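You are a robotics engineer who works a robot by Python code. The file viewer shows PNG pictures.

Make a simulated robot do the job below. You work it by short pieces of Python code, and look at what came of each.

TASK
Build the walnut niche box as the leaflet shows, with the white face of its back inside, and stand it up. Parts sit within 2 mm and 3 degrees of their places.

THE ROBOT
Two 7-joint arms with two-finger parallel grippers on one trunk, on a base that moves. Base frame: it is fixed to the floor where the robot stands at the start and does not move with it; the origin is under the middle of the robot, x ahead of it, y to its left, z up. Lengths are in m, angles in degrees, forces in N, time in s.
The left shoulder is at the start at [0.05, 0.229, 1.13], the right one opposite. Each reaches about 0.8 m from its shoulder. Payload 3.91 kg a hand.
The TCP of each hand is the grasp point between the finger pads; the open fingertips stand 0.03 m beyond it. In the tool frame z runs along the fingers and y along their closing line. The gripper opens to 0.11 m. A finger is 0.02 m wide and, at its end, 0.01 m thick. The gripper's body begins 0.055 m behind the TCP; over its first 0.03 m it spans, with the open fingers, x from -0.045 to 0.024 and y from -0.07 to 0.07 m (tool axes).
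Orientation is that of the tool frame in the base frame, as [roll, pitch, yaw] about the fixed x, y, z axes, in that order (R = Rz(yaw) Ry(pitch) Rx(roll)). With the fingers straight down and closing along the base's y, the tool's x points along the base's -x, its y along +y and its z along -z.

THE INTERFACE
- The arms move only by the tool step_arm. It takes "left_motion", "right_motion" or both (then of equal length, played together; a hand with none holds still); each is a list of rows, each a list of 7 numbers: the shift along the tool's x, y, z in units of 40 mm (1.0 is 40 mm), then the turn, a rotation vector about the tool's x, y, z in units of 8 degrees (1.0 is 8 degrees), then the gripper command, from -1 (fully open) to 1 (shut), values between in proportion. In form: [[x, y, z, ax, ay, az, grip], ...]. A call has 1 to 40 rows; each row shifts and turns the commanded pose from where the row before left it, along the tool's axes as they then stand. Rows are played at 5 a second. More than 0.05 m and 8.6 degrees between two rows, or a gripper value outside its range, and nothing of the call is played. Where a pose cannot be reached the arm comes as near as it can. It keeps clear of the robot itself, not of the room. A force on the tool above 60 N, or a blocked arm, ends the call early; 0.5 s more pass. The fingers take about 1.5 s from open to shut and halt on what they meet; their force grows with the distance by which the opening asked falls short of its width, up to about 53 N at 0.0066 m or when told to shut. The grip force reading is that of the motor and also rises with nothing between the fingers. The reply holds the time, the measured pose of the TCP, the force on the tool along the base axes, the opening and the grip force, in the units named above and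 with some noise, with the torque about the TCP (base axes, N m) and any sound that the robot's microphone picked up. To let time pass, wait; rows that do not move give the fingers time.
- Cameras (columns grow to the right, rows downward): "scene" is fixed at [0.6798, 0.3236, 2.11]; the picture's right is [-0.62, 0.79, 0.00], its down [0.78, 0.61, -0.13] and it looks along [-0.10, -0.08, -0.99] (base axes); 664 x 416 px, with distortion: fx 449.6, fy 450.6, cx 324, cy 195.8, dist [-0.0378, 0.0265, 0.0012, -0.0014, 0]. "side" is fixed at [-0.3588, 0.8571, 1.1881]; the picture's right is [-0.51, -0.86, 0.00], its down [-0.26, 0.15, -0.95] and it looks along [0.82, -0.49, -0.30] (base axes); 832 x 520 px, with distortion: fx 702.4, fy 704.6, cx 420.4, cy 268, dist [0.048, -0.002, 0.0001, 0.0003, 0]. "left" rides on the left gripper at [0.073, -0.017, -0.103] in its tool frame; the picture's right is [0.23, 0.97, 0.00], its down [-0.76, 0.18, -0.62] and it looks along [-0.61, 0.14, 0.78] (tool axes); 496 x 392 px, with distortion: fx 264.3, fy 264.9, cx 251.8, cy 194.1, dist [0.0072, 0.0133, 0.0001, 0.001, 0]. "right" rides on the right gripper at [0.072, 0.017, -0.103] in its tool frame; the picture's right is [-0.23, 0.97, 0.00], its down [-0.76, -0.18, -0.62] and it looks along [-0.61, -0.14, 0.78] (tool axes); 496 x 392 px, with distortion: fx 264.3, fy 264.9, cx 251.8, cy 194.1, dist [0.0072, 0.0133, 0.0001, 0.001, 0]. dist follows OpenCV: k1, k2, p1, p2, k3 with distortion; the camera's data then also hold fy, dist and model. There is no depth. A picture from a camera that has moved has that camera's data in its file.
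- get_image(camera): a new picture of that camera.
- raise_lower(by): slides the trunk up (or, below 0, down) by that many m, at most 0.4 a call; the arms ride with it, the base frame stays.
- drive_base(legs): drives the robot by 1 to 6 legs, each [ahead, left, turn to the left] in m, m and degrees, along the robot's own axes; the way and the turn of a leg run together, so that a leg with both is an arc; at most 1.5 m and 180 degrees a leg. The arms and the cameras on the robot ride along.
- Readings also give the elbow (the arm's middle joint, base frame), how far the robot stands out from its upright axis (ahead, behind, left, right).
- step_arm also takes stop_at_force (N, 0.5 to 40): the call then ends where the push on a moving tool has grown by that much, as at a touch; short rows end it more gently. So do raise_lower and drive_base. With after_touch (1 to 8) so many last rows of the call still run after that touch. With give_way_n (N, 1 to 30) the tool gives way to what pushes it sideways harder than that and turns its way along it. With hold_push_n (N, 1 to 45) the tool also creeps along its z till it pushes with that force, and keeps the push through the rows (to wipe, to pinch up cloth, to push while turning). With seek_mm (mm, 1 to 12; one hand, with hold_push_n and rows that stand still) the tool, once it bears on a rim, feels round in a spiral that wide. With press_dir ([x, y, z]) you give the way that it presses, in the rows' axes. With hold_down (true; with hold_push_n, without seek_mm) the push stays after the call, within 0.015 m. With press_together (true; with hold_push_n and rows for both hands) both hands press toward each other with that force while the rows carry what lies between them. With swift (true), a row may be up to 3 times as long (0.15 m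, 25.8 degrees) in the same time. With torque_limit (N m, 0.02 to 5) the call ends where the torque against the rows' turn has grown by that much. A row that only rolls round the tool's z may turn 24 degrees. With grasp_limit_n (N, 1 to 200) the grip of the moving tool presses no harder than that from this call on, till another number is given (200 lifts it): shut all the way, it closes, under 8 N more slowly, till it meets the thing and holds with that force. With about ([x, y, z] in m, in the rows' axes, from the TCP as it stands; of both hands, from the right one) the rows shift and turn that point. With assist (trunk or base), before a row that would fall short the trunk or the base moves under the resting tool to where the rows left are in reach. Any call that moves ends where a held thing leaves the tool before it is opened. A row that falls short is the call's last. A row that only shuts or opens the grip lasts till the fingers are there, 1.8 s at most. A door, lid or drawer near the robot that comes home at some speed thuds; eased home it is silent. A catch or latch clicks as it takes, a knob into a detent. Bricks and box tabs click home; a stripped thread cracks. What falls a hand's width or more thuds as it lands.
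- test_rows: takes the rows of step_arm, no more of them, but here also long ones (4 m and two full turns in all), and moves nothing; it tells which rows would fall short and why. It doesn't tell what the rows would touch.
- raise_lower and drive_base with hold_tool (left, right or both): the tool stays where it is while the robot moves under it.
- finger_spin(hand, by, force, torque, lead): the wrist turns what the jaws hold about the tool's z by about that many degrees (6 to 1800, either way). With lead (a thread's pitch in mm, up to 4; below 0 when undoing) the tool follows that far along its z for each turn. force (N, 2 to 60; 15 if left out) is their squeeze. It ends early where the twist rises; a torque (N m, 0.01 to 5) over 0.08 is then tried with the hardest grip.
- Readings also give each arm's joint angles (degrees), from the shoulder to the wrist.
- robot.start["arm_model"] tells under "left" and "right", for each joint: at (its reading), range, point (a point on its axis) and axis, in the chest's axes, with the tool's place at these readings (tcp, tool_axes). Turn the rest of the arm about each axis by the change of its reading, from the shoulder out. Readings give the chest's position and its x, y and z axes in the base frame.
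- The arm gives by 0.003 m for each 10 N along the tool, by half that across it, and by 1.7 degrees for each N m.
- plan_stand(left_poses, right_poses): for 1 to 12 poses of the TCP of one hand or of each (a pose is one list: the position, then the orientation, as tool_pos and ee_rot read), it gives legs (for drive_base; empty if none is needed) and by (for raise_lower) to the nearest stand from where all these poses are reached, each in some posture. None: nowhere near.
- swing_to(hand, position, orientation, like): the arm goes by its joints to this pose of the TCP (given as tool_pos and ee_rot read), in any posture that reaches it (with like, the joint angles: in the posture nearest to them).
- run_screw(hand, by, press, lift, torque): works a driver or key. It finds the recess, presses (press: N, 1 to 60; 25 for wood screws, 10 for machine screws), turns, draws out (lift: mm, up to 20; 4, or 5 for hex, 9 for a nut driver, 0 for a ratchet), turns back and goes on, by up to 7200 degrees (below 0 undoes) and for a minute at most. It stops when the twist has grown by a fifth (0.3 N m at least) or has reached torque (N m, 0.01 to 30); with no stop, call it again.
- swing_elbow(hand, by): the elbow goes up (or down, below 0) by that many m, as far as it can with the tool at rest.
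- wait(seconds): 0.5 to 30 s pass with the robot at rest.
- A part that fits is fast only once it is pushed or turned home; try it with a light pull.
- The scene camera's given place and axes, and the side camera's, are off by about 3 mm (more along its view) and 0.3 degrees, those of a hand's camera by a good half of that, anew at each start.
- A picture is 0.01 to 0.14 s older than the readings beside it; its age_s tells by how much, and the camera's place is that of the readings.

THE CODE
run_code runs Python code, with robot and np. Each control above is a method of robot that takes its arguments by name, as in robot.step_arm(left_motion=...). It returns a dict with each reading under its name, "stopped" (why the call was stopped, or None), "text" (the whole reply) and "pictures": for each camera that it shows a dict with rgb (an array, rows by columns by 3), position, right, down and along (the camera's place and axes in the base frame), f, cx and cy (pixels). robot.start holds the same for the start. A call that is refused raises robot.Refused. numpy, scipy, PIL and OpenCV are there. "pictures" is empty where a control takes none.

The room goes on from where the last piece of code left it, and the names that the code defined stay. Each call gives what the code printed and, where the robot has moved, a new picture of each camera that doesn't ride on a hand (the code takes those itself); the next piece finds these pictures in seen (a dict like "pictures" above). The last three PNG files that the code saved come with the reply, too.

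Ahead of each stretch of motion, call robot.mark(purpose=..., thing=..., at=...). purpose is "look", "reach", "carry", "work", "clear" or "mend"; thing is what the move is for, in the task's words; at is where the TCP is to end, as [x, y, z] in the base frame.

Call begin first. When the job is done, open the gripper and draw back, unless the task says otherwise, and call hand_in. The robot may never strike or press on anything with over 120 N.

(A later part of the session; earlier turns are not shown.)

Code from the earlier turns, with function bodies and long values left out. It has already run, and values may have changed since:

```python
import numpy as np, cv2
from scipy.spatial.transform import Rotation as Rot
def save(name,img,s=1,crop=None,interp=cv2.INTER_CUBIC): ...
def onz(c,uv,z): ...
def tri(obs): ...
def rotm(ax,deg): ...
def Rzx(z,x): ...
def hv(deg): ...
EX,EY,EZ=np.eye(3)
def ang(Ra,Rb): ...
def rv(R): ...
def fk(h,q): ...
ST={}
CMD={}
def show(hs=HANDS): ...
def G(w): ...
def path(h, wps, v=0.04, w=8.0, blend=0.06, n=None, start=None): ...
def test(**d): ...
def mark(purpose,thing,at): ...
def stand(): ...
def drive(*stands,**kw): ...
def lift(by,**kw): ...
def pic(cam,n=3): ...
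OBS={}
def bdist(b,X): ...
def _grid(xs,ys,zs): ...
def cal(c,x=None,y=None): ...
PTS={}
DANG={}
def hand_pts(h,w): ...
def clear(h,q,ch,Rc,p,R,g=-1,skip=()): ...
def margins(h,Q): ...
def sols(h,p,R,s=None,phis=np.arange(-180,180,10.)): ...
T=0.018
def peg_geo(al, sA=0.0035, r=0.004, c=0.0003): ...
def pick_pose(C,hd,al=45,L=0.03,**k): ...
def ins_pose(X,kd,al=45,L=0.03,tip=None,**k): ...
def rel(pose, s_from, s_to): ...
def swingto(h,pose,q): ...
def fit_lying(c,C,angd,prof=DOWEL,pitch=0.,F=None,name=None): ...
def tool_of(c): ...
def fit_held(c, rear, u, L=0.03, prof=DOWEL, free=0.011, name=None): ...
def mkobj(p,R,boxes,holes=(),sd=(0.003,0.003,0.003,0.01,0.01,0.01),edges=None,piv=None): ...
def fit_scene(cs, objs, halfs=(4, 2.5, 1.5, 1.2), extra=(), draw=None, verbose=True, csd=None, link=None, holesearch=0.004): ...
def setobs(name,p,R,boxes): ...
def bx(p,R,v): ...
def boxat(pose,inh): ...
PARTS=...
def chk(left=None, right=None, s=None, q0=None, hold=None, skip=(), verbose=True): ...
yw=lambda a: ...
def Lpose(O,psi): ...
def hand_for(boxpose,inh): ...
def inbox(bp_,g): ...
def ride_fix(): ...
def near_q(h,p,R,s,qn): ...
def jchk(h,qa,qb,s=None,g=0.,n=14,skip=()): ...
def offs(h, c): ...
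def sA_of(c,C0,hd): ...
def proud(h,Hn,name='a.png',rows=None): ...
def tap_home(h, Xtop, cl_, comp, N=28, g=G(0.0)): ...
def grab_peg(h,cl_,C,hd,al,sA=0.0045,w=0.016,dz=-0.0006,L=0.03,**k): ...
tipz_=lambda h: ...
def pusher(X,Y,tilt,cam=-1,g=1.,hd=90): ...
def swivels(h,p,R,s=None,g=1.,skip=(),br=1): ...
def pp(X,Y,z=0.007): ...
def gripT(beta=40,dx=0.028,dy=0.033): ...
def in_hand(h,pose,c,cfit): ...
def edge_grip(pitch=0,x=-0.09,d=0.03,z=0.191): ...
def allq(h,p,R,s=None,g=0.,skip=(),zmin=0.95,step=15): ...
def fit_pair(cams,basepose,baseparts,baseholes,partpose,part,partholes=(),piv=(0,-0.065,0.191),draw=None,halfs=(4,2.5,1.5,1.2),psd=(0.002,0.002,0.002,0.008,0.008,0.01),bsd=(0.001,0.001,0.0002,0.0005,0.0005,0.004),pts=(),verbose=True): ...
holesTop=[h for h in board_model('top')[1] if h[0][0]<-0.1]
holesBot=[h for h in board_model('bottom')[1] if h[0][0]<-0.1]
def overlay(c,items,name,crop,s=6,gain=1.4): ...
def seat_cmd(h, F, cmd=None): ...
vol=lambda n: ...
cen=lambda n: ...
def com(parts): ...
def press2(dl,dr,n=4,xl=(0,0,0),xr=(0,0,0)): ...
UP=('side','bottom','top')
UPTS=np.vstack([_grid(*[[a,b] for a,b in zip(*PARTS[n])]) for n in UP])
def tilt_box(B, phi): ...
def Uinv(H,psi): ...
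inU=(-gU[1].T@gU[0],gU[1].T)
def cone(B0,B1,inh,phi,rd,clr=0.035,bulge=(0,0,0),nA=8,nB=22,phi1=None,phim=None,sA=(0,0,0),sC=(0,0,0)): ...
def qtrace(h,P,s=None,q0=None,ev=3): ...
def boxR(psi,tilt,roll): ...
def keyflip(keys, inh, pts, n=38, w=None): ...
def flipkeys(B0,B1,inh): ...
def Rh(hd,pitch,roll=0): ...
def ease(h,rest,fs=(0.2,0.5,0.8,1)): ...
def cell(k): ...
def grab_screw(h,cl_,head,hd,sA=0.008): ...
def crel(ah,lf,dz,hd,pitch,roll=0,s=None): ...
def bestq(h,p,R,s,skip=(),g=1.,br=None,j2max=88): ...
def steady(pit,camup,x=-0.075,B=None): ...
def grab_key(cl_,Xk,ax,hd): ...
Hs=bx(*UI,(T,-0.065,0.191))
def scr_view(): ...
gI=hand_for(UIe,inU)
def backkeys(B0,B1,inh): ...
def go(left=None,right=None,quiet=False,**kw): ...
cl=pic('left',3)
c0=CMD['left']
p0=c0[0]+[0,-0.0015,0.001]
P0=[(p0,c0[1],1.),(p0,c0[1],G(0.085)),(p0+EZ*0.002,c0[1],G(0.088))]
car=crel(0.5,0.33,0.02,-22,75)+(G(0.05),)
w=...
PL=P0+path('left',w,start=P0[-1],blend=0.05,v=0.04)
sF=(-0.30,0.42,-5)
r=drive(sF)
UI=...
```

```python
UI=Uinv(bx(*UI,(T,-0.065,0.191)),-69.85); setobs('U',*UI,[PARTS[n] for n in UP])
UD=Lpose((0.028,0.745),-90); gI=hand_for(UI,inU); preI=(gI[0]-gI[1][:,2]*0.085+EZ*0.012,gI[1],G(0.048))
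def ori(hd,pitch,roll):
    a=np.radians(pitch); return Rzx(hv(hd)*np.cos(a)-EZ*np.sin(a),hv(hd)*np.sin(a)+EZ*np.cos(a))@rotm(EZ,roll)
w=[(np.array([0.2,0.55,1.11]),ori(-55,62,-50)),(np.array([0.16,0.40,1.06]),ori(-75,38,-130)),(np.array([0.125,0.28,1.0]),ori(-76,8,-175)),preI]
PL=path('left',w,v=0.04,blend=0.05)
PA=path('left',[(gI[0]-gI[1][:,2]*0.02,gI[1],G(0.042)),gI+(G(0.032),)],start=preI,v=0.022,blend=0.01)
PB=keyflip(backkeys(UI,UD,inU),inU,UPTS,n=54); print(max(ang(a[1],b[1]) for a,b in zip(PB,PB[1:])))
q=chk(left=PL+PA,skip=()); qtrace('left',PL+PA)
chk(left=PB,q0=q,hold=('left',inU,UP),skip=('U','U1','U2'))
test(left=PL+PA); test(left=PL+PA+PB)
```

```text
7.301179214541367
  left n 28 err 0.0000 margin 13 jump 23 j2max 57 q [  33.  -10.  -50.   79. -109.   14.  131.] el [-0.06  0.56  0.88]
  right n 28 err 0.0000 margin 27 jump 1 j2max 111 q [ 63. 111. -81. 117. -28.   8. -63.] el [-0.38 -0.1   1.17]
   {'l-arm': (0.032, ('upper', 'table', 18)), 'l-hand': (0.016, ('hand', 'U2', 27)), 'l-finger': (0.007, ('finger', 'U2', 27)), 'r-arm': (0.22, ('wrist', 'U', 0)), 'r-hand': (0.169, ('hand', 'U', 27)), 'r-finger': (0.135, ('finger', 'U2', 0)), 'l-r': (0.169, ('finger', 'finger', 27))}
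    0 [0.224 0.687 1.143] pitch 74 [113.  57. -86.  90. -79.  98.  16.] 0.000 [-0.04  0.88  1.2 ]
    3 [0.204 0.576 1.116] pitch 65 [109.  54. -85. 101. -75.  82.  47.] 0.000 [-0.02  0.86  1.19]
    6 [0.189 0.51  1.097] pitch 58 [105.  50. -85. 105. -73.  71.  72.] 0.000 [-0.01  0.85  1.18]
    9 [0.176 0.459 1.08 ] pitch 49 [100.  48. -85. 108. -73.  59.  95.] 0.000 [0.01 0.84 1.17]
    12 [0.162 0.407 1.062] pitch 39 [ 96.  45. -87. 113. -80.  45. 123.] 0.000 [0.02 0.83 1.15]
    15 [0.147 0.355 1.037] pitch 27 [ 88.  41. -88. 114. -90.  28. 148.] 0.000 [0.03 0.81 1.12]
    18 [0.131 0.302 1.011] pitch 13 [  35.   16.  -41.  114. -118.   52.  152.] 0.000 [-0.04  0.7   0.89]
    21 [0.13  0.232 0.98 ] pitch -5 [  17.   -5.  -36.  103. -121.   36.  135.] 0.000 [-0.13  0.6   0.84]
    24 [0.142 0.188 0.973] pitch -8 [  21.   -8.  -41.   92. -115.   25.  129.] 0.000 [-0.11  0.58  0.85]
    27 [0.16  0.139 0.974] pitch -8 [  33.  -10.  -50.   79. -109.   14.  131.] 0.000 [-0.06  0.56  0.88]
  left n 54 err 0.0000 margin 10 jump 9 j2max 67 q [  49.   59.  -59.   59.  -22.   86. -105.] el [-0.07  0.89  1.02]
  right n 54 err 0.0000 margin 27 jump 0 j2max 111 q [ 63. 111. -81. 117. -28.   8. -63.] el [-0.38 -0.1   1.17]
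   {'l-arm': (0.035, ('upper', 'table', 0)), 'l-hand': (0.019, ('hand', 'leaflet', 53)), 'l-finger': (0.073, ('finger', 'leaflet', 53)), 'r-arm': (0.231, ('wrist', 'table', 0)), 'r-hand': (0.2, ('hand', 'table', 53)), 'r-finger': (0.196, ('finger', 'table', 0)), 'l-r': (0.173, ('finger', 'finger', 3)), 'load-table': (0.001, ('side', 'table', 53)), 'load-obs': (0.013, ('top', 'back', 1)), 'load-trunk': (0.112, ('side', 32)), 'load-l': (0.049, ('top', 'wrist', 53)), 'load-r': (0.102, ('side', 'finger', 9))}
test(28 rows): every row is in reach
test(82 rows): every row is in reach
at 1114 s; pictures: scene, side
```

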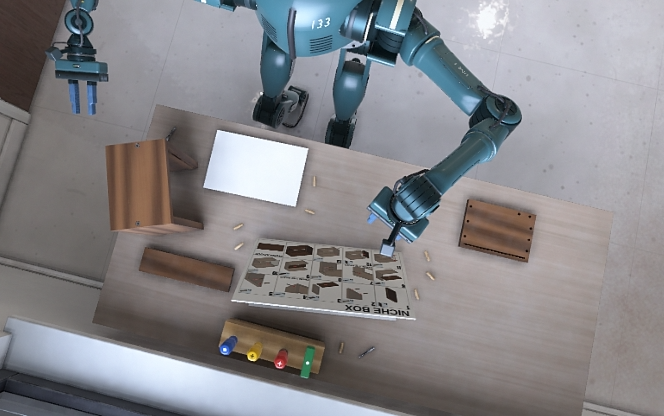

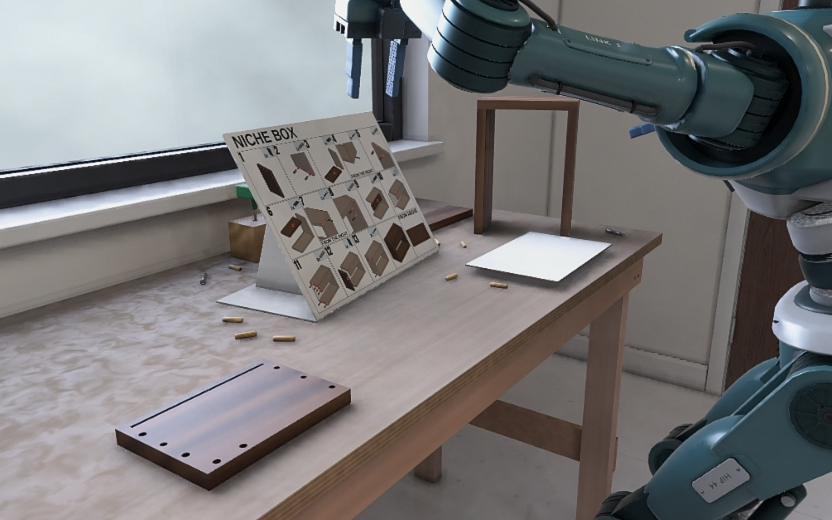

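```python
qp=near_q('left',preI[0],preI[1],None,np.array([72,18,-98,105,-55,-30,118.])); print(qp.round(0),(ST['Rc']@fk('left',qp)[2][3]+ST['chest']).round(2))
Pj=jchk('left',ST['left']['q'],qp,g=G(0.05),n=21); print(Pj[::2].round(3).tolist())
q=chk(left=PA,q0={'left':qp}); chk(left=PB,q0=q,hold=('left',inU,UP),skip=('U','U1','U2')); qtrace('left',PB[:16],q0=q['left'],ev=2)
```

```text
[ 68.  16. -99.  99. -64. -28. 131.] [0.06 0.69 1.01]
 jchk {'arm': (0.079, 'f:back', np.float64(1.0)), 'hand': (0.044, 'h:back', np.float64(1.0)), 'finger': (0.022, 'f:U2', np.float64(0.95))} off line 0.090 zmin 0.975
[[0.226, 0.707, 1.147], [0.253, 0.641, 1.116], [0.267, 0.574, 1.086], [0.27, 0.508, 1.058], [0.263, 0.445, 1.034], [0.248, 0.388, 1.014], [0.228, 0.337, 1.0], [0.204, 0.295, 0.99], [0.179, 0.26, 0.983], [0.155, 0.235, 0.978], [0.131, 0.218, 0.975]]
  left n 5 err 0.0000 margin 24 jump 5 j2max 15 q [ 58.   1. -84.  79. -71. -14. 128.] el [0.03 0.61 0.96]
  right n 5 err 0.0000 margin 27 jump 1 j2max 111 q [ 63. 111. -81. 117. -28.   8. -63.] el [-0.38 -0.1   1.17]
   {'l-arm': (0.049, ('wrist', 'U2', 4)), 'l-hand': (0.016, ('hand', 'U2', 4)), 'l-finger': (0.007, ('finger', 'U2', 4)), 'r-arm': (0.22, ('wrist', 'U', 0)), 'r-hand': (0.169, ('hand', 'U', 4)), 'r-finger': (0.135, ('finger', 'U2', 0)), 'l-r': (0.169, ('finger', 'finger', 4))}
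  left n 54 err 0.0000 margin 23 jump 12 j2max 68 q [  53.   60.  -67.   59.  -17.   86. -107.] el [-0.07  0.89  1.03]
  right n 54 err 0.0000 margin 27 jump 0 j2max 111 q [ 63. 111. -81. 117. -28.   8. -63.] el [-0.38 -0.1   1.17]
   {'l-arm': (0.046, ('wrist', 'leaflet', 53)), 'l-hand': (0.019, ('hand', 'leaflet', 53)), 'l-finger': (0.073, ('finger', 'leaflet', 53)), 'r-arm': (0.231, ('wrist', 'table', 0)), 'r-hand': (0.2, ('hand', 'table', 53)), 'r-finger': (0.196, ('finger', 'table', 0)), 'l-r': (0.173, ('finger', 'finger', 3)), 'load-table': (0.001, ('side', 'table', 53)), 'load-obs': (0.013, ('top', 'back', 1)), 'load-trunk': (0.112, ('side', 32)), 'load-l': (0.049, ('top', 'wrist', 53)), 'load-r': (0.102, ('side', 'finger', 9))}
    0 [0.16  0.138 0.982] pitch -5 [ 62.   2. -85.  81. -59. -12. 120.] 0.000 [0.04 0.61 0.98]
    2 [0.16  0.137 0.997] pitch 2 [ 74.   3. -93.  82. -40.  -9. 116.] 0.000 [0.07 0.62 1.04]
    4 [0.16  0.138 1.013] pitch 10 [  87.    3. -101.   82.  -26.   -4.  115.] 0.000 [0.08 0.61 1.11]
    6 [0.159 0.148 1.029] pitch 19 [  99.    2. -109.   81.  -17.    5.  117.] 0.000 [0.08 0.61 1.17]
    8 [0.158 0.164 1.037] pitch 27 [ 108.    1. -114.   80.  -13.   15.  120.] 0.000 [0.07 0.61 1.21]
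    10 [0.159 0.181 1.034] pitch 35 [ 112.    0. -118.   78.  -15.   23.  120.] 0.000 [0.06 0.6  1.24]
    12 [0.163 0.203 1.032] pitch 42 [ 114.    1. -118.   77.  -21.   32.  116.] 0.000 [0.06 0.61 1.24]
    14 [0.167 0.226 1.03 ] pitch 44 [ 112.    4. -115.   77.  -28.   37.  110.] 0.000 [0.06 0.63 1.24]
    15 [0.169 0.238 1.029] pitch 46 [ 111.    6. -114.   78.  -31.   40.  106.] 0.000 [0.06 0.64 1.23]
at 1114 s; pictures: none, as the robot has not moved
```

```python
preI=(gI[0]-gI[1][:,2]*0.105+EZ*0.016,gI[1],G(0.05)); qp=near_q('left',preI[0],preI[1],None,np.array([72,18,-98,105,-55,-30,118.])); print(qp.round(0))
Pj=jchk('left',ST['left']['q'],qp,g=G(0.05),n=21)
mark('reach','box',gI[0]); r=swingto('left',preI,qp)
cl=pic('left',4); cr=pic('right'); cd=pic('side'); cs=pic('scene')
Um=mkobj(*UI,[PARTS[n] for n in UP],piv=(T,-0.065,0.191),sd=(0.001,0.001,0.0003,0.001,0.001,0.005))
FU,cc=fit_scene([cl,cr,cd,cs],{'U':Um},halfs=(5,3,2,1.5),draw=['a.png',None,None,None]); print(bx(*FU['U'],(T,-0.065,0.191)))
```

```text
[ 68.  20. -99. 103. -63. -29. 130.]
 jchk {'arm': (0.08, 'f:back', np.float64(1.0)), 'hand': (0.045, 'h:back', np.float64(1.0)), 'finger': (0.041, 'f:U2', np.float64(0.95))} off line 0.089 zmin 0.976
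t 1117.6 stopped None chest [-0.2999  0.4189  1.1243] head -4.8 {'stops so far': 2}
  left p [0.1255 0.2361 0.9755] z [ 0.344 -0.928  0.139] x [ 0.044 -0.132 -0.99 ] err mm [ 1.3 -0.4 -0.1] deg [-0.1  0.3  0.2]
     F [-0.7 -0.  -0.8] M [-0.    0.01 -0.01] w 0.0502 gf 0.0 q [ 63.  20. -93. 104. -62. -24. 124.] el [0.041 0.708 0.989]
U moved [ 0.2 -0.2 -0.3] [ 0.05 -0.03  0.07] sd [0.4 0.5 0.3] [0.04 0.04 0.05]
 cams [('left', [-0.9, 0.7, 0.4]), ('right', [0.5, -1.0, 1.2]), ('side', [-0.1, -0.0, -0.1]), ('scene', [0.5, 0.8, 0.8])]
 fits [('left', 'U', 101, 0.7), ('right', 'U', 61, 0.6), ('side', 'U', 18, 0.5), ('scene', 'U', 44, 0.6)]
[0.1706 0.1105 1.082 ]
at 1118 s; pictures: scene, side, a.png
```

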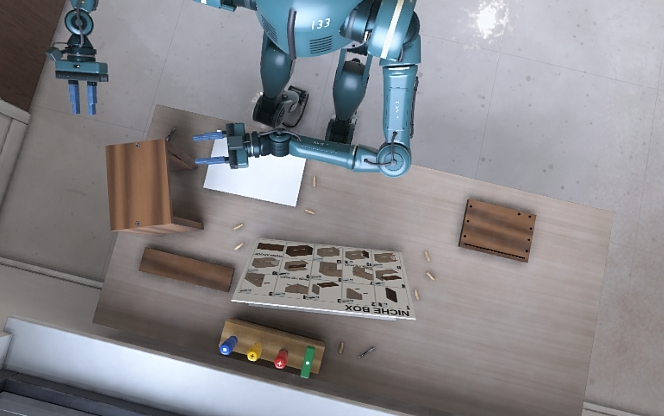

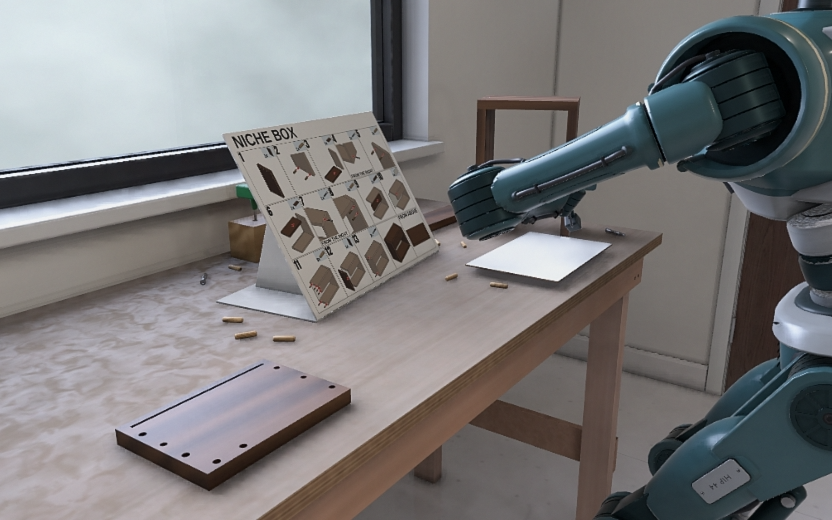

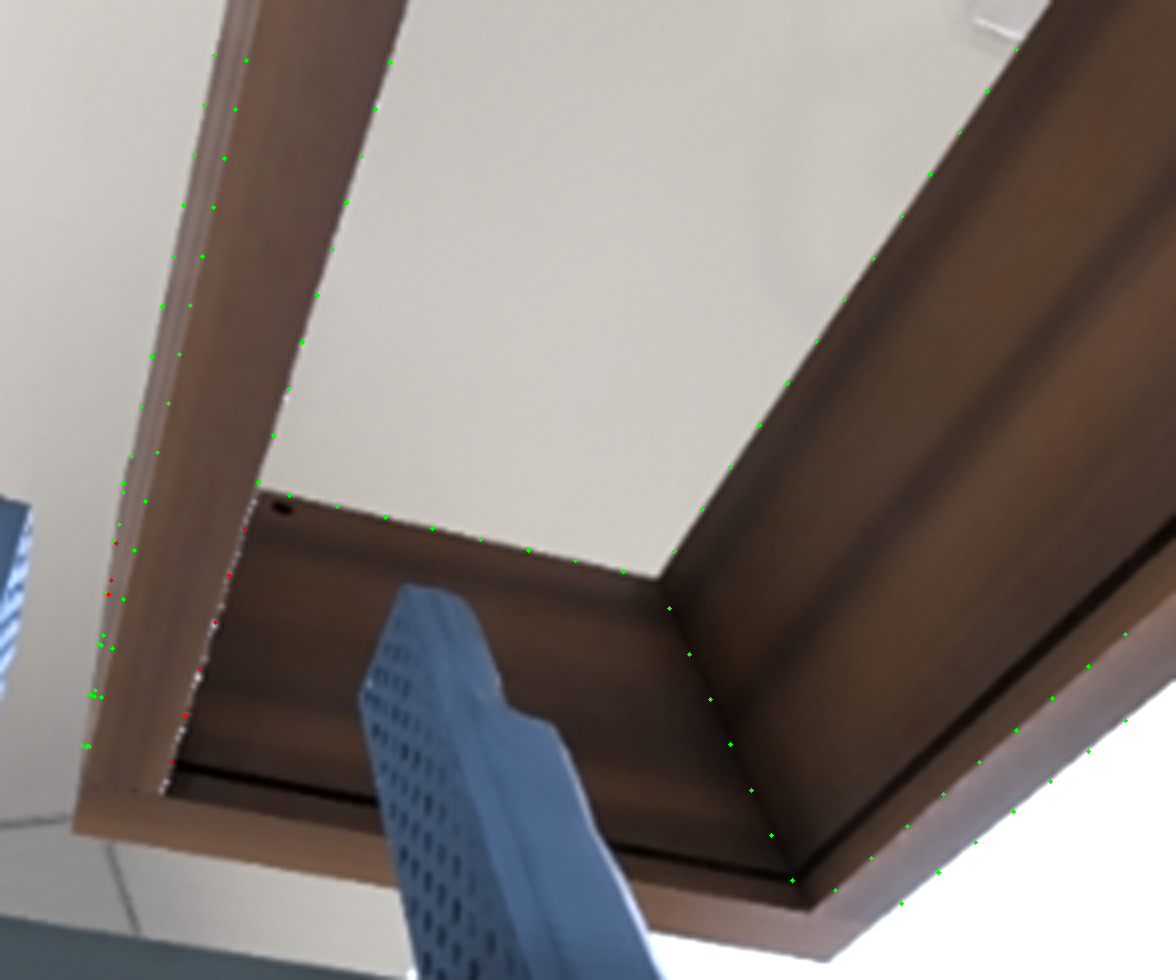

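```python
def dcam(h,c_,cfit): return offs(h,c_)-(cfit['position']-cal(c_)['position'])
UI=FU['U']; gI=hand_for(UI,inU); d=dcam('left',cl,cc[0]); print(d)
gc=gI[0]+d*[1,1,0]; PA=path('left',[(gc-gI[1][:,2]*0.02,gI[1],G(0.042)),(gc,gI[1],G(0.032))],v=0.025,blend=0.01)
if test(left=PA):
    r=go(left=PA+[(gc,gI[1],1.)]*3)
    PB=keyflip(backkeys(Uinv(bx(*UI,(T,-0.065,0.191)),-69.8),UD,inU),inU,UPTS,n=54)
    test(left=PB[:40]); test(left=PB); chk(left=PB,hold=('left',inU,UP),skip=('U','U1','U2'))
```

```text
[ 0.0004 -0.     -0.0003]
test(6 rows): every row is in reach
t 1120.3 stopped None chest [-0.2981  0.4197  1.1254] head -4.8 {'left_mean force': [-0.44, -0.35, 0.11], 'right_mean force': [0.44, 0.34, -0.14], "left joints allow a turn about the tool's z of": [340.0, -220.0], 'stops so far': 2}
  left p [0.1609 0.1377 0.9739] z [ 0.344 -0.928  0.143] x [ 0.048 -0.134 -0.99 ] err mm [ 0.2 -1.  -0.1] deg [-0.3  0.1  0.1]
     F [-1.4 -0.4 -0.8] M [-0.25 -0.09 -0.1 ] w 0.0178 gf 53.3 q [ 62.   2. -89.  79. -71. -19. 134.] el [0.045 0.608 0.981]
test(40 rows): every row is in reach
test(54 rows): every row is in reach
  left n 54 err 0.0000 margin 23 jump 10 j2max 68 q [  53.   60.  -67.   60.  -17.   85. -107.] el [-0.07  0.89  1.03]
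  right n 54 err 0.0000 margin 27 jump 1 j2max 112 q [ 63. 112. -80. 117. -28.   8. -63.] el [-0.38 -0.1   1.17]
   {'l-arm': (0.046, ('wrist', 'leaflet', 53)), 'l-hand': (0.019, ('hand', 'leaflet', 53)), 'l-finger': (0.073, ('finger', 'leaflet', 53)), 'r-arm': (0.231, ('wrist', 'table', 0)), 'r-hand': (0.2, ('hand', 'table', 53)), 'r-finger': (0.196, ('finger', 'table', 0)), 'l-r': (0.173, ('finger', 'finger', 3)), 'load-table': (0.001, ('side', 'table', 53)), 'load-obs': (0.013, ('top', 'back', 1)), 'load-trunk': (0.112, ('side', 32)), 'load-l': (0.049, ('top', 'wrist', 53)), 'load-r': (0.102, ('side', 'finger', 9))}
at 1120 s; pictures: scene, side
```

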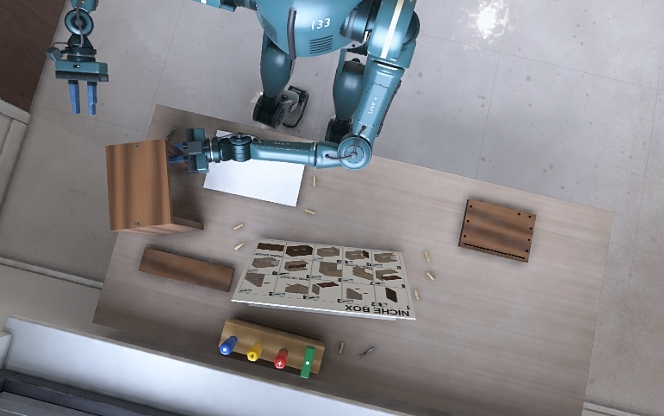

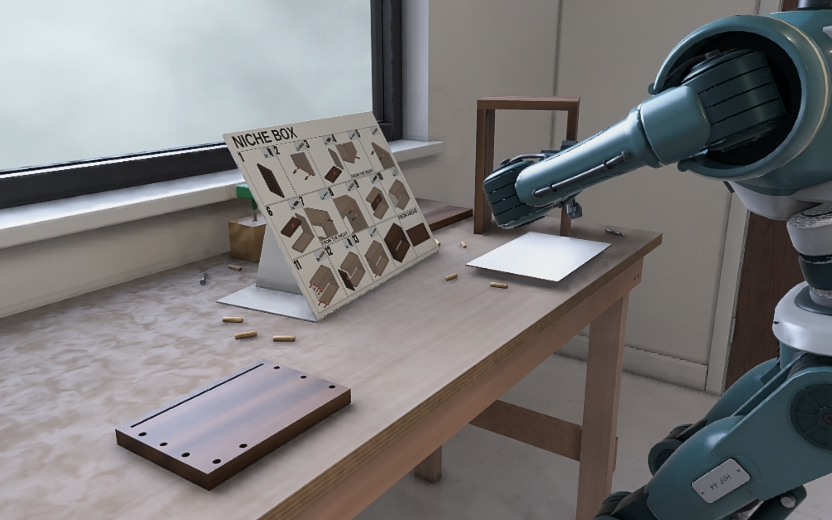

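```python
def mid(a,b): return (0.5*(a[0]+b[0]),Rot.from_matrix([a[1],b[1]]).mean().as_matrix(),a[2])
P=[mid(CMD['left'],PB[0])]+PB[:-2]+[PB[-2],mid(PB[-2],PB[-1]),PB[-1],PB[-1],PB[-1]]
mark('carry','box',PB[-1][0]); r=go(left=P[:20],quiet=True); print(r['stopped'],ST['left']['q'],ST['left']['F'],(ST['left']['p']-CMD['left'][0])*1e3)
if not r['stopped'] and test(left=P[20:]):
    r=go(left=P[20:])
    cl=pic('left'); cd=pic('side'); cs=pic('scene')
    Um=mkobj(*boxat((ST['left']['p'],ST['left']['R']),inU),[PARTS[n] for n in UP],holes=holesBot+holesTop,piv=(0,-0.07,0.1),sd=(0.003,0.003,0.002,0.01,0.01,0.02))
    FU,cc=fit_scene([cl,cd,cs],{'U':Um},halfs=(6,4,2.5,1.5),draw=[None,'a.png','b.png']); print(FU['U'][0],rv(FU['U'][1]@UD[1].T))
```

```text
None [ 104.9   12.9 -103.5   78.7  -46.1   51.3   92.8] [ -0.1328  -0.0487 -11.9   ] [-0.3681  0.9908 -1.871 ]
test(38 rows): every row is in reach
t 1133.9 stopped None chest [-0.2967  0.4183  1.1242] head -4.8 {'left_mean force': [0.15, 0.29, -10.38], 'right_mean force': [0.22, 0.11, -0.07], "left joints allow a turn about the tool's z of": [70.0, -300.0], 'stops so far': 2}
  left p [0.2177 0.7089 0.9094] z [ 0.    -0.99  -0.141] x [ 0.001 -0.141  0.99 ] err mm [-1.3 -1.1  0.1] deg [0.1 0.1 0. ]
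     F [ -0.2   1.1 -11. ] M [ 0.38 -1.05 -0.02] w 0.0178 gf 53.5 q [  59.   61.  -78.   60.  -12.   84. -110.] el [-0.064  0.894  1.041]
U moved [ 0.9 -0.2 -0. ] [ 0.01 -0.3  -0.09] sd [0.6 0.6 0.6] [0.05 0.04 0.04]
 cams [('left', [-0.1, 0.1, 0.3]), ('side', [0.2, 0.3, 0.2]), ('scene', [-0.1, -0.4, -0.7])]
 fits [('left', 'U', 59, 0.5), ('side', 'U', 58, 0.3), ('scene', 'U', 53, 0.3)]
[0.0276 0.7439 0.8191] [ 0.1116 -0.2455 -0.0601]
at 1134 s; pictures: scene, side, a.png, b.png
```

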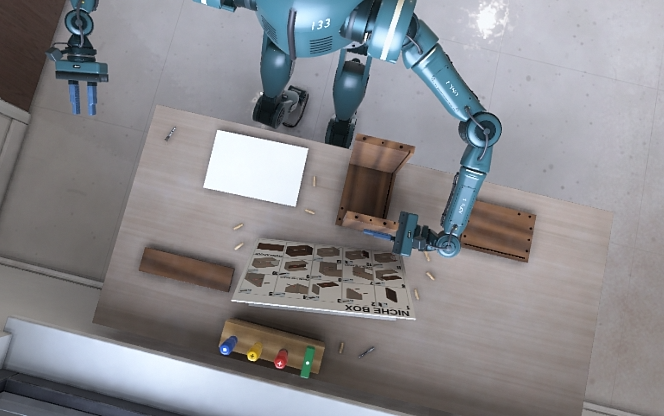

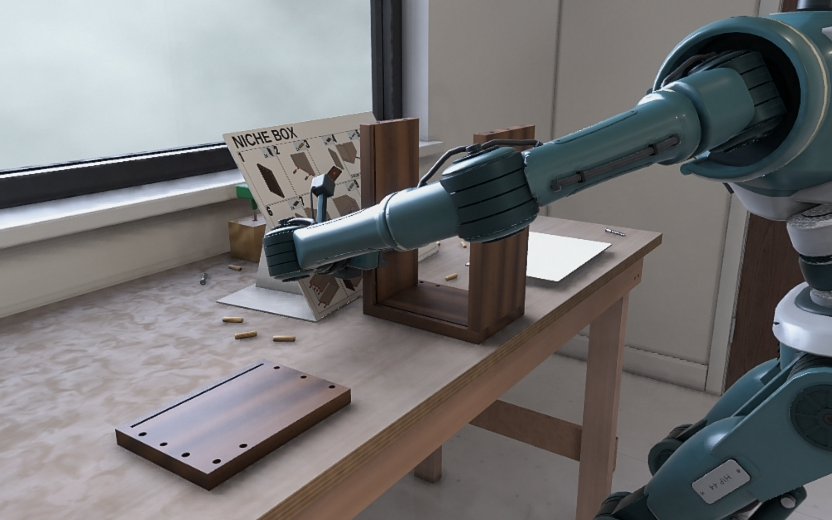

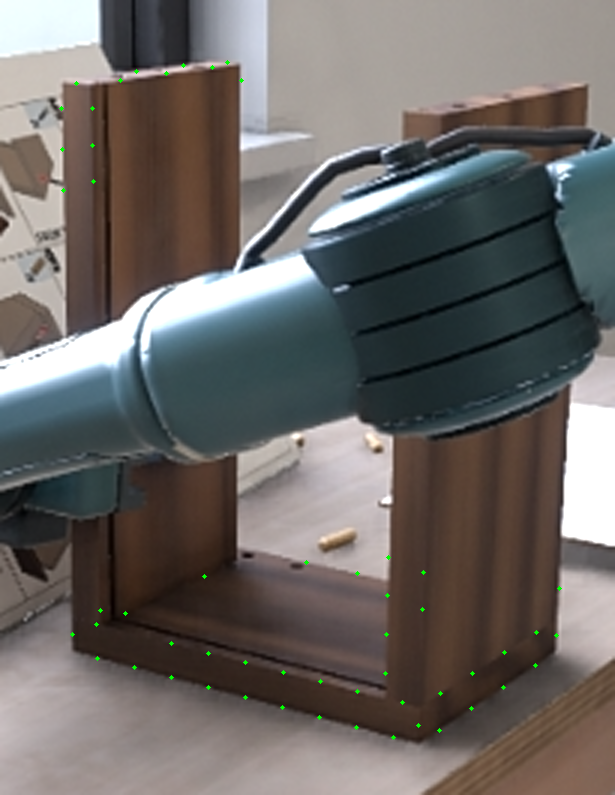

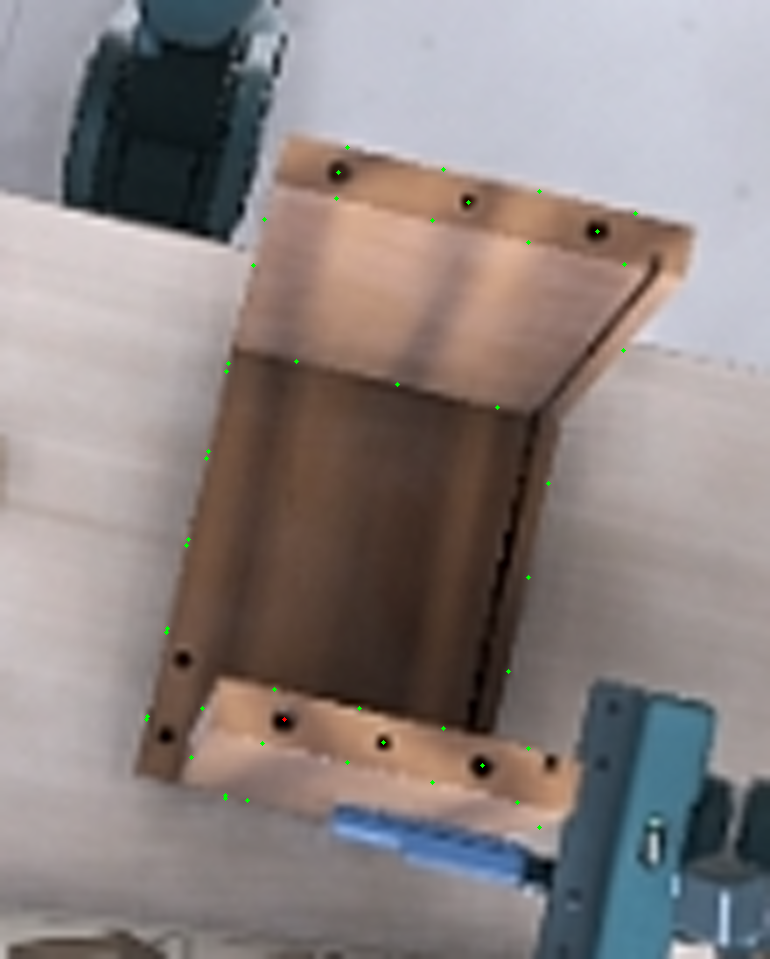

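```python
UD=Lpose(FU['U'][0][:2],-90.06); setobs('U',*UD,[PARTS[n] for n in UP])
H4,H5=bx(*UD,(0,-0.131,0.182)),bx(*UD,(0,-0.131,0.15)); print(H4,H5)
rear,u=peg_geo(52,sA=0.0045)
for n in ('d7','d8','d5','d6','d9','d10','d11'):
    C_,an,sc=fit_lying(cal(cs),PTS[n],DANG[n]); print(n,PTS[n],C_,round(an,1))
p8=pick_pose(PTS['d8'],13,al=52,sA=0.0045); p7=pick_pose(PTS['d7'],85,al=52,sA=0.0045)
for nm,ps in (('d8',p8),('d7',p7),('i4',ins_pose(H4,75,al=52,sA=0.0045))):
    print(nm,ps[0]); Q=sols('right',*ps,None,np.arange(-180,180,20.))
    for q_,m_ in zip(Q,margins('right',Q)):
        if m_>8 and q_[2]<0 and q_[0]>30: print('   ',q_[:7].round(0),'m %.0f'%m_,(ST['Rc']@fk('right',q_[:7])[2][3]+ST['chest']).round(2),clear('right',q_[:7],ST['chest'],ST['Rc'],ps[0],ps[1],0.7))
```

```text
[0.2094 0.6127 0.8183] [0.1774 0.6128 0.8183]
d7 [0.2062 0.5234 0.8042] [0.2059 0.5239 0.8042] 83.1
d8 [0.1169 0.5169 0.8043] [0.1172 0.5153 0.8043] 14.3
d5 [0.3483 0.3497 0.8042] [0.3495 0.3487 0.8042] 141.8
d6 [0.2951 0.333  0.8043] [0.2953 0.3327 0.8043] 135.0
d9 [0.2538 0.8823 0.8043] [0.2541 0.8824 0.8043] 34.2
d10 [0.3071 0.9031 0.8043] [0.3079 0.9034 0.8043] 58.6
d11 [0.3652 0.8743 0.8043] [0.3658 0.8743 0.8043] 28.4
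d8 [0.0897 0.5106 0.8269]
    [  84.   -9. -121.  105.   24.  -83.  -62.] m 14 [0.04 0.23 1.08] {'arm': (0.051, 'w:back'), 'hand': (0.007, 'h:back'), 'finger': (0.001, 'f:table')}
    [  70.   -3. -110.  105.   14.  -88.  -77.] m 20 [0.02 0.2  1.01] {'arm': (0.051, 'w:back'), 'hand': (0.007, 'h:back'), 'finger': (0.001, 'f:table')}
    [ 55.   1. -98. 105.   2. -90. -93.] m 24 [-0.01  0.18  0.94] {'arm': (0.051, 'w:back'), 'hand': (0.007, 'h:back'), 'finger': (0.001, 'f:table')}
    [  39.    1.  -85.  105.  -10.  -89. -109.] m 24 [-0.07  0.18  0.89] {'arm': (0.044, 'u:table'), 'hand': (0.007, 'h:back'), 'finger': (0.001, 'f:table')}
    [  84.   -9. -121.  105. -156.   83.  118.] m 8 [0.04 0.23 1.08] {'arm': (0.051, 'w:back'), 'hand': (0.007, 'h:back'), 'finger': (0.001, 'f:table')}
d7 [0.2037 0.4955 0.8269]
    [  75.   12. -101.   72.  124.  -31.  123.] m 35 [0.02 0.12 1.04] {'arm': (0.041, 'w:back'), 'hand': (0.006, 'h:back'), 'finger': (0.001, 'f:table')}
    [ 63.  13. -83.  72. 102. -42. 131.] m 36 [0.   0.12 0.99] {'arm': (0.041, 'w:back'), 'hand': (0.006, 'h:back'), 'finger': (0.001, 'f:table')}
    [ 52.   9. -64.  72.  85. -54. 132.] m 32 [-0.02  0.13  0.94] {'arm': (0.041, 'w:back'), 'hand': (0.006, 'h:back'), 'finger': (0.001, 'f:table')}
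    [ 42.   3. -47.  72.  70. -65. 129.] m 26 [-0.05  0.17  0.9 ] {'arm': (0.041, 'w:back'), 'hand': (0.006, 'h:back'), 'finger': (0.001, 'f:table')}
    [ 35.  -6. -31.  72.  56. -76. 123.] m 17 [-0.07  0.21  0.88] {'arm': (0.036, 'f:back'), 'hand': (0.006, 'h:back'), 'finger': (0.001, 'f:table')}
    [  95.    1. -137.   72.   23.   23. -108.] m 10 [0.04 0.17 1.14] {'arm': (0.041, 'w:back'), 'hand': (0.006, 'h:back'), 'finger': (0.001, 'f:table')}
    [  86.    8. -120.   72.  -21.   23.  -78.] m 27 [0.04 0.13 1.09] {'arm': (0.041, 'w:back'), 'hand': (0.006, 'h:back'), 'finger': (0.001, 'f:table')}
    [  75.   12. -101.   72.  -56.   31.  -57.] m 35 [0.02 0.12 1.04] {'arm': (0.041, 'w:back'), 'hand': (0.006, 'h:back'), 'finger': (0.001, 'f:table')}
    [ 63.  13. -83.  72. -78.  42. -49.] m 36 [0.   0.12 0.99] {'arm': (0.041, 'w:back'), 'hand': (0.006, 'h:back'), 'finger': (0.001, 'f:table')}
    [ 52.   9. -64.  72. -95.  54. -48.] m 32 [-0.02  0.13  0.94] {'arm': (0.041, 'w:back'), 'hand': (0.006, 'h:back'), 'finger': (0.001, 'f:table')}
    [  42.    3.  -47.   72. -110.   65.  -51.] m 26 [-0.05  0.17  0.9 ] {'arm': (0.041, 'w:back'), 'hand': (0.006, 'h:back'), 'finger': (0.001, 'f:table')}
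    [  35.   -6.  -31.   72. -124.   76.  -57.] m 17 [-0.07  0.21  0.88] {'arm': (0.036, 'f:back'), 'hand': (0.006, 'h:back'), 'finger': (0.001, 'f:table')}
i4 [0.2036 0.5909 0.8612]
    [  99.  -14. -128.   64.  139.  -23.  -29.] m 9 [0.04 0.25 1.16] {'arm': (0.064, 'w:U2'), 'hand': (0.03, 'h:U2'), 'finger': (0.008, 'f:U2')}
    [  90.   -9. -113.   64.  110.  -32.  -16.] m 14 [0.04 0.23 1.11] {'arm': (0.064, 'w:U2'), 'hand': (0.03, 'h:U2'), 'finger': (0.008, 'f:U2')}
    [ 79.  -6. -97.  64.  91. -42. -12.] m 17 [0.04 0.22 1.07] {'arm': (0.064, 'w:U2'), 'hand': (0.03, 'h:U2'), 'finger': (0.008, 'f:U2')}
    [ 69.  -7. -81.  64.  75. -53. -14.] m 16 [0.02 0.22 1.02] {'arm': (0.064, 'w:U2'), 'hand': (0.03, 'h:U2'), 'finger': (0.008, 'f:U2')}
    [ 59.  -9. -66.  64.  61. -63. -19.] m 14 [0.   0.23 0.98] {'arm': (0.064, 'w:U2'), 'hand': (0.03, 'h:U2'), 'finger': (0.008, 'f:U2')}
    [ 50. -15. -50.  64.  46. -72. -26.] m 8 [-0.02  0.26  0.94] {'arm': (0.064, 'w:U2'), 'hand': (0.03, 'h:U2'), 'finger': (0.008, 'f:U2')}
    [  99.  -14. -128.   64.  -41.   23.  151.] m 9 [0.04 0.25 1.16] {'arm': (0.064, 'w:U2'), 'hand': (0.03, 'h:U2'), 'finger': (0.008, 'f:U2')}
    [  59.   -9.  -66.   64. -119.   63.  161.] m 11 [0.   0.23 0.98] {'arm': (0.064, 'w:U2'), 'hand': (0.03, 'h:U2'), 'finger': (0.008, 'f:U2')}
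    [  50.  -15.  -50.   64. -134.   72.  154.] m 8 [-0.02  0.26  0.94] {'arm': (0.064, 'w:U2'), 'hand': (0.03, 'h:U2'), 'finger': (0.008, 'f:U2')}
at 1134 s; pictures: none, as the robot has not moved
```

```python
c0=CMD['left']; mark('carry','box',c0[0]-EZ*0.002)
r=go(left=[(c0[0]-EZ*d_,c0[1],1.) for d_ in (0.002,0.0045,0.0055,0.0055)])
AD=51; SA=0.0042; rear,u=peg_geo(AD,sA=SA)
PTS['d8']=np.array([0.1172,0.5158,0.8043]); PTS['d7']=np.array([0.206,0.5237,0.8043])
p8=pick_pose(PTS['d8'],14,al=AD,sA=SA); lk=(p8[0]+EZ*0.05,p8[1],G(0.03))
ql=near_q('right',lk[0],lk[1],None,np.array([72,0,-108,108,12,-85,-78.])); print(ql.round(0))
Pj=jchk('right',ST['right']['q'],ql,g=G(0.03),n=21); print(Pj[::2].round(3).tolist())
```

```text
t 1135.1 stopped None chest [-0.2987  0.4177  1.124 ] head -4.8 {"left joints allow a turn about the tool's z of": [70.0, -300.0], 'stops so far': 2}
  left p [0.2164 0.7099 0.9066] z [-0.002 -0.991 -0.137] x [ 0.007 -0.137  0.991] err mm [-2.6 -0.1  2.8] deg [-0.1  0.4 -0. ]
     F [-0.1  0.3  2.7] M [ 0.71 -0.82  0.13] w 0.0178 gf 52.2 q [  59.   61.  -78.   60.  -11.   85. -110.] el [-0.063  0.891  1.042]
[  72.   -1. -102.  110.   18.  -91.  -84.]
 jchk {'arm': (0.076, 'w:U1', np.float64(1.0)), 'hand': (0.034, 'h:U1', np.float64(1.0)), 'finger': (0.028, 'f:back', np.float64(0.9))} off line 0.160 zmin 0.876
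[[0.084, -0.093, 1.006], [0.136, -0.05, 0.99], [0.18, 0.002, 0.972], [0.214, 0.061, 0.953], [0.236, 0.127, 0.934], [0.244, 0.197, 0.916], [0.239, 0.27, 0.9], [0.219, 0.341, 0.888], [0.186, 0.406, 0.879], [0.142, 0.463, 0.876], [0.09, 0.509, 0.877]]
at 1135 s; pictures: scene, side
```

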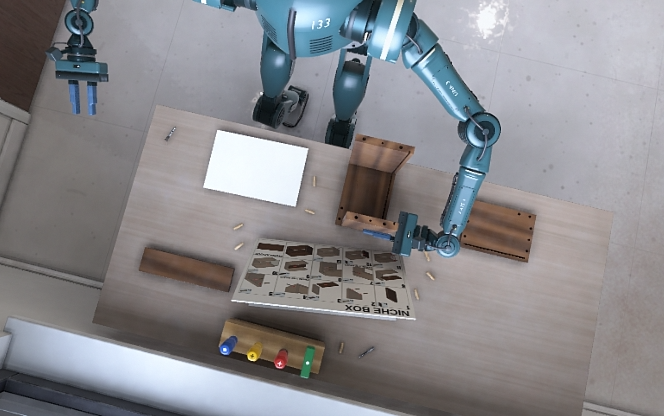

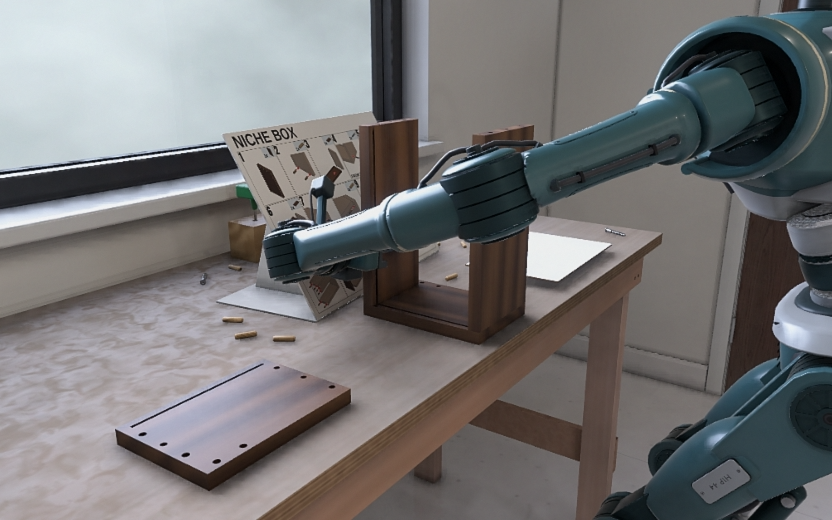

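```python
mark('reach','dowel',p8[0]); r=swingto('right',lk,ql)
cr=pic('right',4); c=cal(cr); C8,an8,sc=fit_lying(c,PTS['d8'],14,name='a.png'); print(C8,an8,sc); save('b.png',cr['rgb'],2)
```

```text
t 1140.1 stopped None chest [-0.2993  0.4174  1.1237] head -4.8 {'stops so far': 2}
  right p [0.0894 0.5091 0.8778] z [ 0.753  0.191 -0.629] x [0.61  0.155 0.777] err mm [-0.8  0.1  0.5] deg [ 0.  -0.   0.2]
     F [-0.  -0.1 -0.5] M [ 0.01  0.   -0.02] w 0.0299 gf 0.1 q [  72.   -0. -101.  110.   18.  -91.  -84.] el [0.025 0.185 1.023]
[0.1157 0.5166 0.8043] 12.032468826517755 5.368275165557861
at 1140 s; pictures: scene, side, a.png, b.png
```

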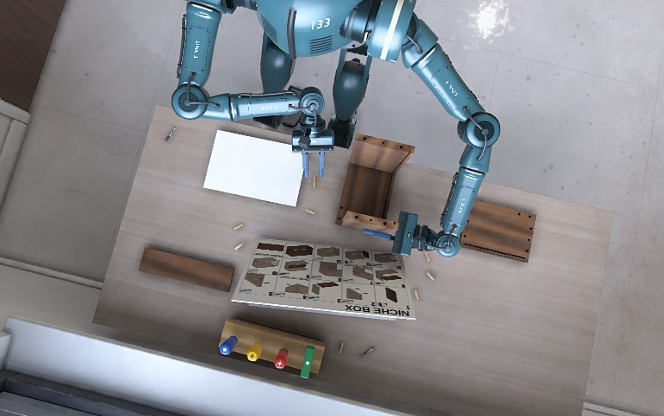

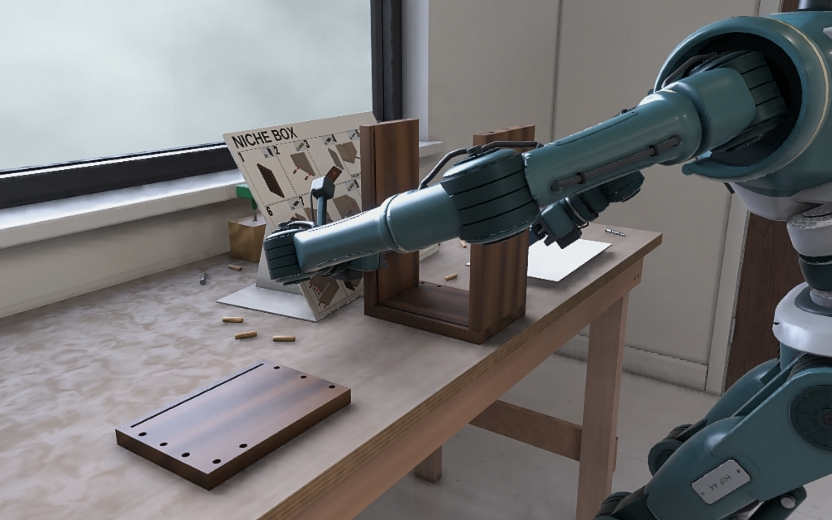

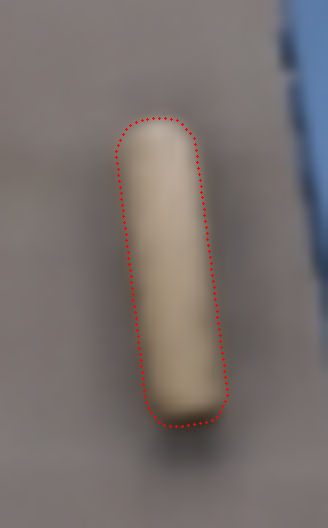

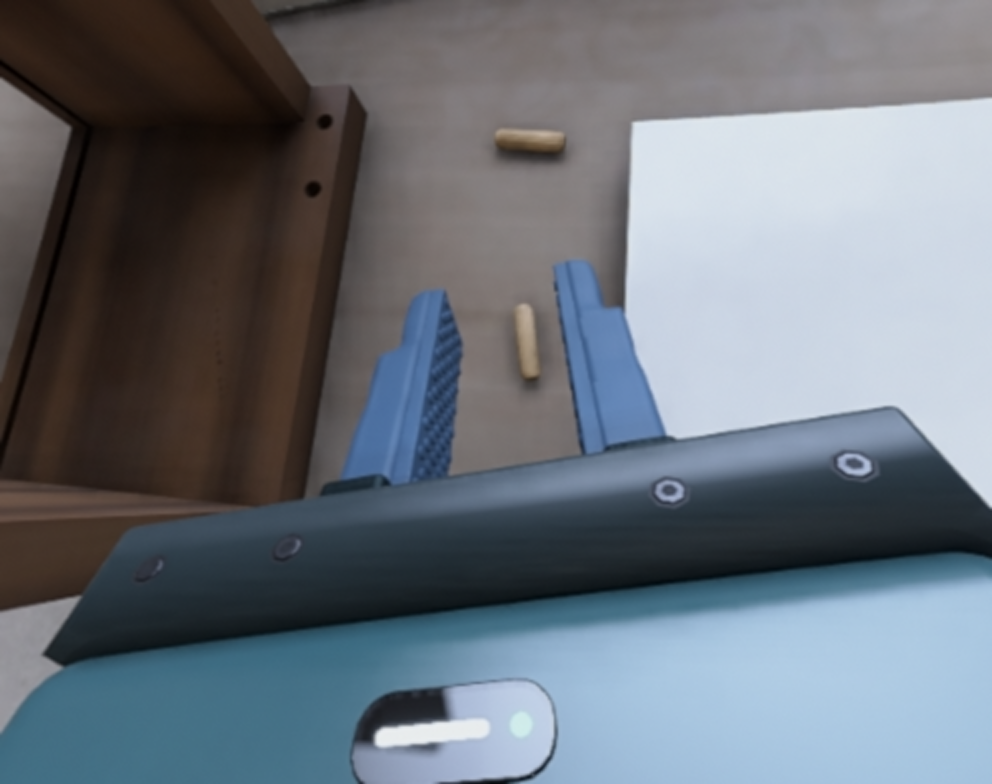

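```python
print(OBS['back']); print(onz(c,np.array([[632,122],[627,300],[990,98]])/2-0.25,0.818), onz(c,np.array([[632,122],[627,300]])/2-0.25,0.815))
cs=pic('scene'); X,e=tri([(c,np.array([632,122])/2-0.25),(cal(cs),np.array([296,206.5]))]); print(X,e)
p,R=pick_pose(C8,an8,al=AD,sA=SA)
for w_ in (0.02,0.016,0.012):
    Fg,B=hand_pts('right',w_); print(w_,bdist(OBS['back'],Fg@R.T+p).min(),bdist(OBS['back'],B@R.T+p).min())
Xs=np.vstack([_grid([-0.01,0,0.01],[0.008+0.017,0.008+0.01],np.linspace(-0.055,0.008,12)),_grid([-0.01,0,0.01],[0.018],np.linspace(0.008,0.03,6))]); print(bdist(OBS['back'],np.vstack([Xs,Xs*[1,-1,1]])@R.T+p).min())
```

```text
(array([0.12 , 0.342, 0.81 ]), array([[ 0.9998, -0.0209,  0.    ],
       [ 0.0209,  0.9998,  0.    ],
       [ 0.    ,  0.    ,  1.    ]]), array([0.088, 0.138, 0.009]))
[[0.2011 0.4813 0.818 ]
 [0.129  0.4791 0.818 ]
 [0.2038 0.3646 0.818 ]] [[0.2034 0.4813 0.815 ]
 [0.1301 0.479  0.815 ]]
[0.2032 0.4827 0.8151] [array([-1.9,  0.3]), array([-0.5, -0.1])]
0.02 0.004589656672059239 0.009380931562934222
0.016 0.006554018484623475 0.009380931562934222
0.012 0.008518380297187794 0.009380931562934222
0.005835844504306948
at 1140 s; pictures: none, as the robot has not moved
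```

```python
r=grab_peg('right',cr,C8,an8,AD,sA=SA,w=0.015)
cr=pic('right',4); print(sA_of(cr,C8,an8)); tipD,uD=fit_held(cr,rear,u,name='a.png')
```

```text
grab F [-1.  -0.9  4.7] w 0.0062 corner z -0.0002 None
(np.float64(0.004462032576286719), np.float64(0.0027353044131828695), np.float64(0.004381379711508759), np.float64(1.1625096705208158))
held: lean 0.1 deg axial -0.9 lateral -0.2 mm
at 1142 s; pictures: scene, side, a.png
```

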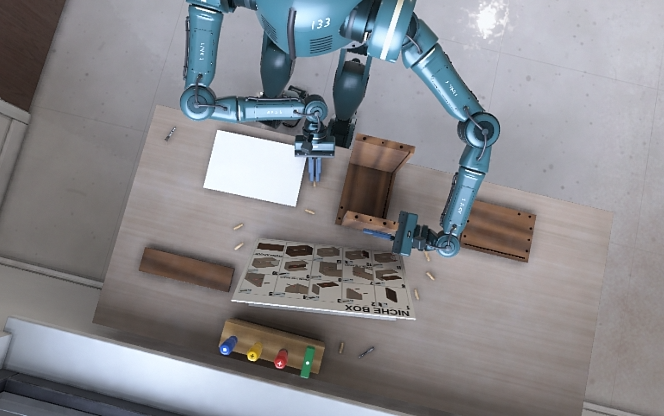

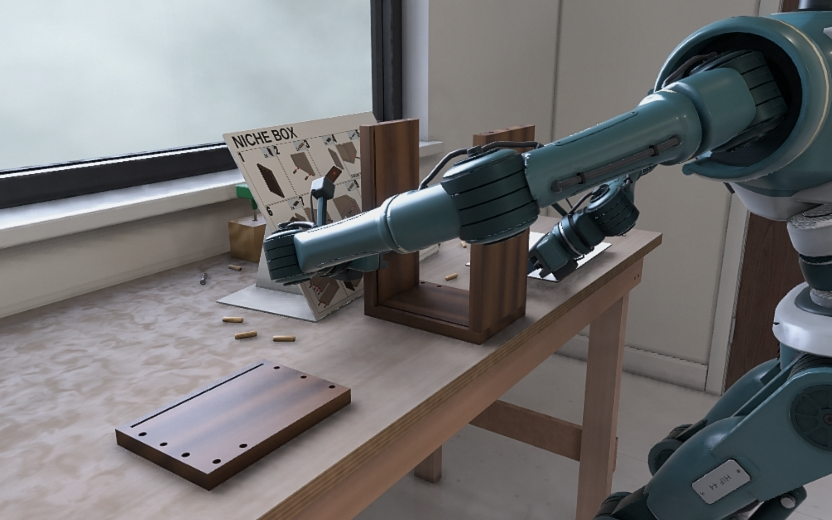

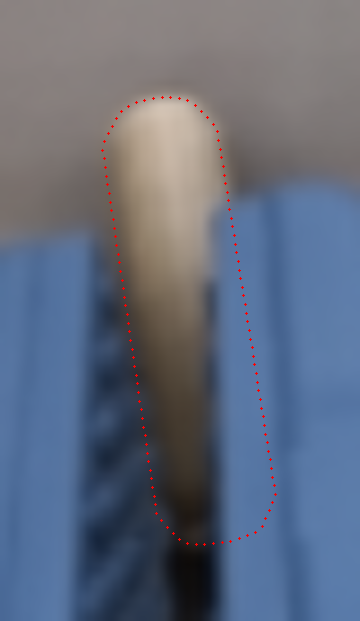

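```python
s=open('/workdir/lib8.py').read(); print(s[s.index('def tool_of'):]); s=open('/workdir/lib3.py').read(); print(s[:s.index('def gray')])
print('read',ST['right']['p'],'cmd',CMD['right'][0],'cam',tool_of(cal(cr))[0],tool_of(cr)[0]); show('right')
cs2=pic('scene',4); cd2=pic('side',4)
save('a.png',np.hstack([cs['rgb'][115:215,195:335],cs2['rgb'][115:215,195:335]]),5); save('b.png',cd2['rgb'],8,crop=(500,200,640,300))
```

```text
read [0.0925 0.5113 0.8266] cmd [0.0912 0.5111 0.8236] cam [0.0903 0.5125 0.8313] [0.0914 0.5133 0.8256]
t 1142.4 stopped None chest [-0.3     0.4192  1.1245] head -4.8 {'left_mean force': [-0.78, -0.07, 6.41], 'right_mean force': [-0.1, -0.66, 4.25], "right joints allow a turn about the tool's z of": [160.0, -130.0], 'stops so far': 2}
  right p [0.0925 0.5113 0.8266] z [ 0.762  0.162 -0.627] x [0.613 0.131 0.779] err mm [1.2 0.1 3. ] deg [ 0.  -0.2 -0. ]
     F [-1.  -0.9  4.7] M [ 0.02 -0.05  0.03] w 0.0062 gf 52.9 q [  67.   -2. -106.  104.   12.  -88.  -81.] el [0.014 0.194 0.997]
at 1142 s; pictures: a.png, b.png
```

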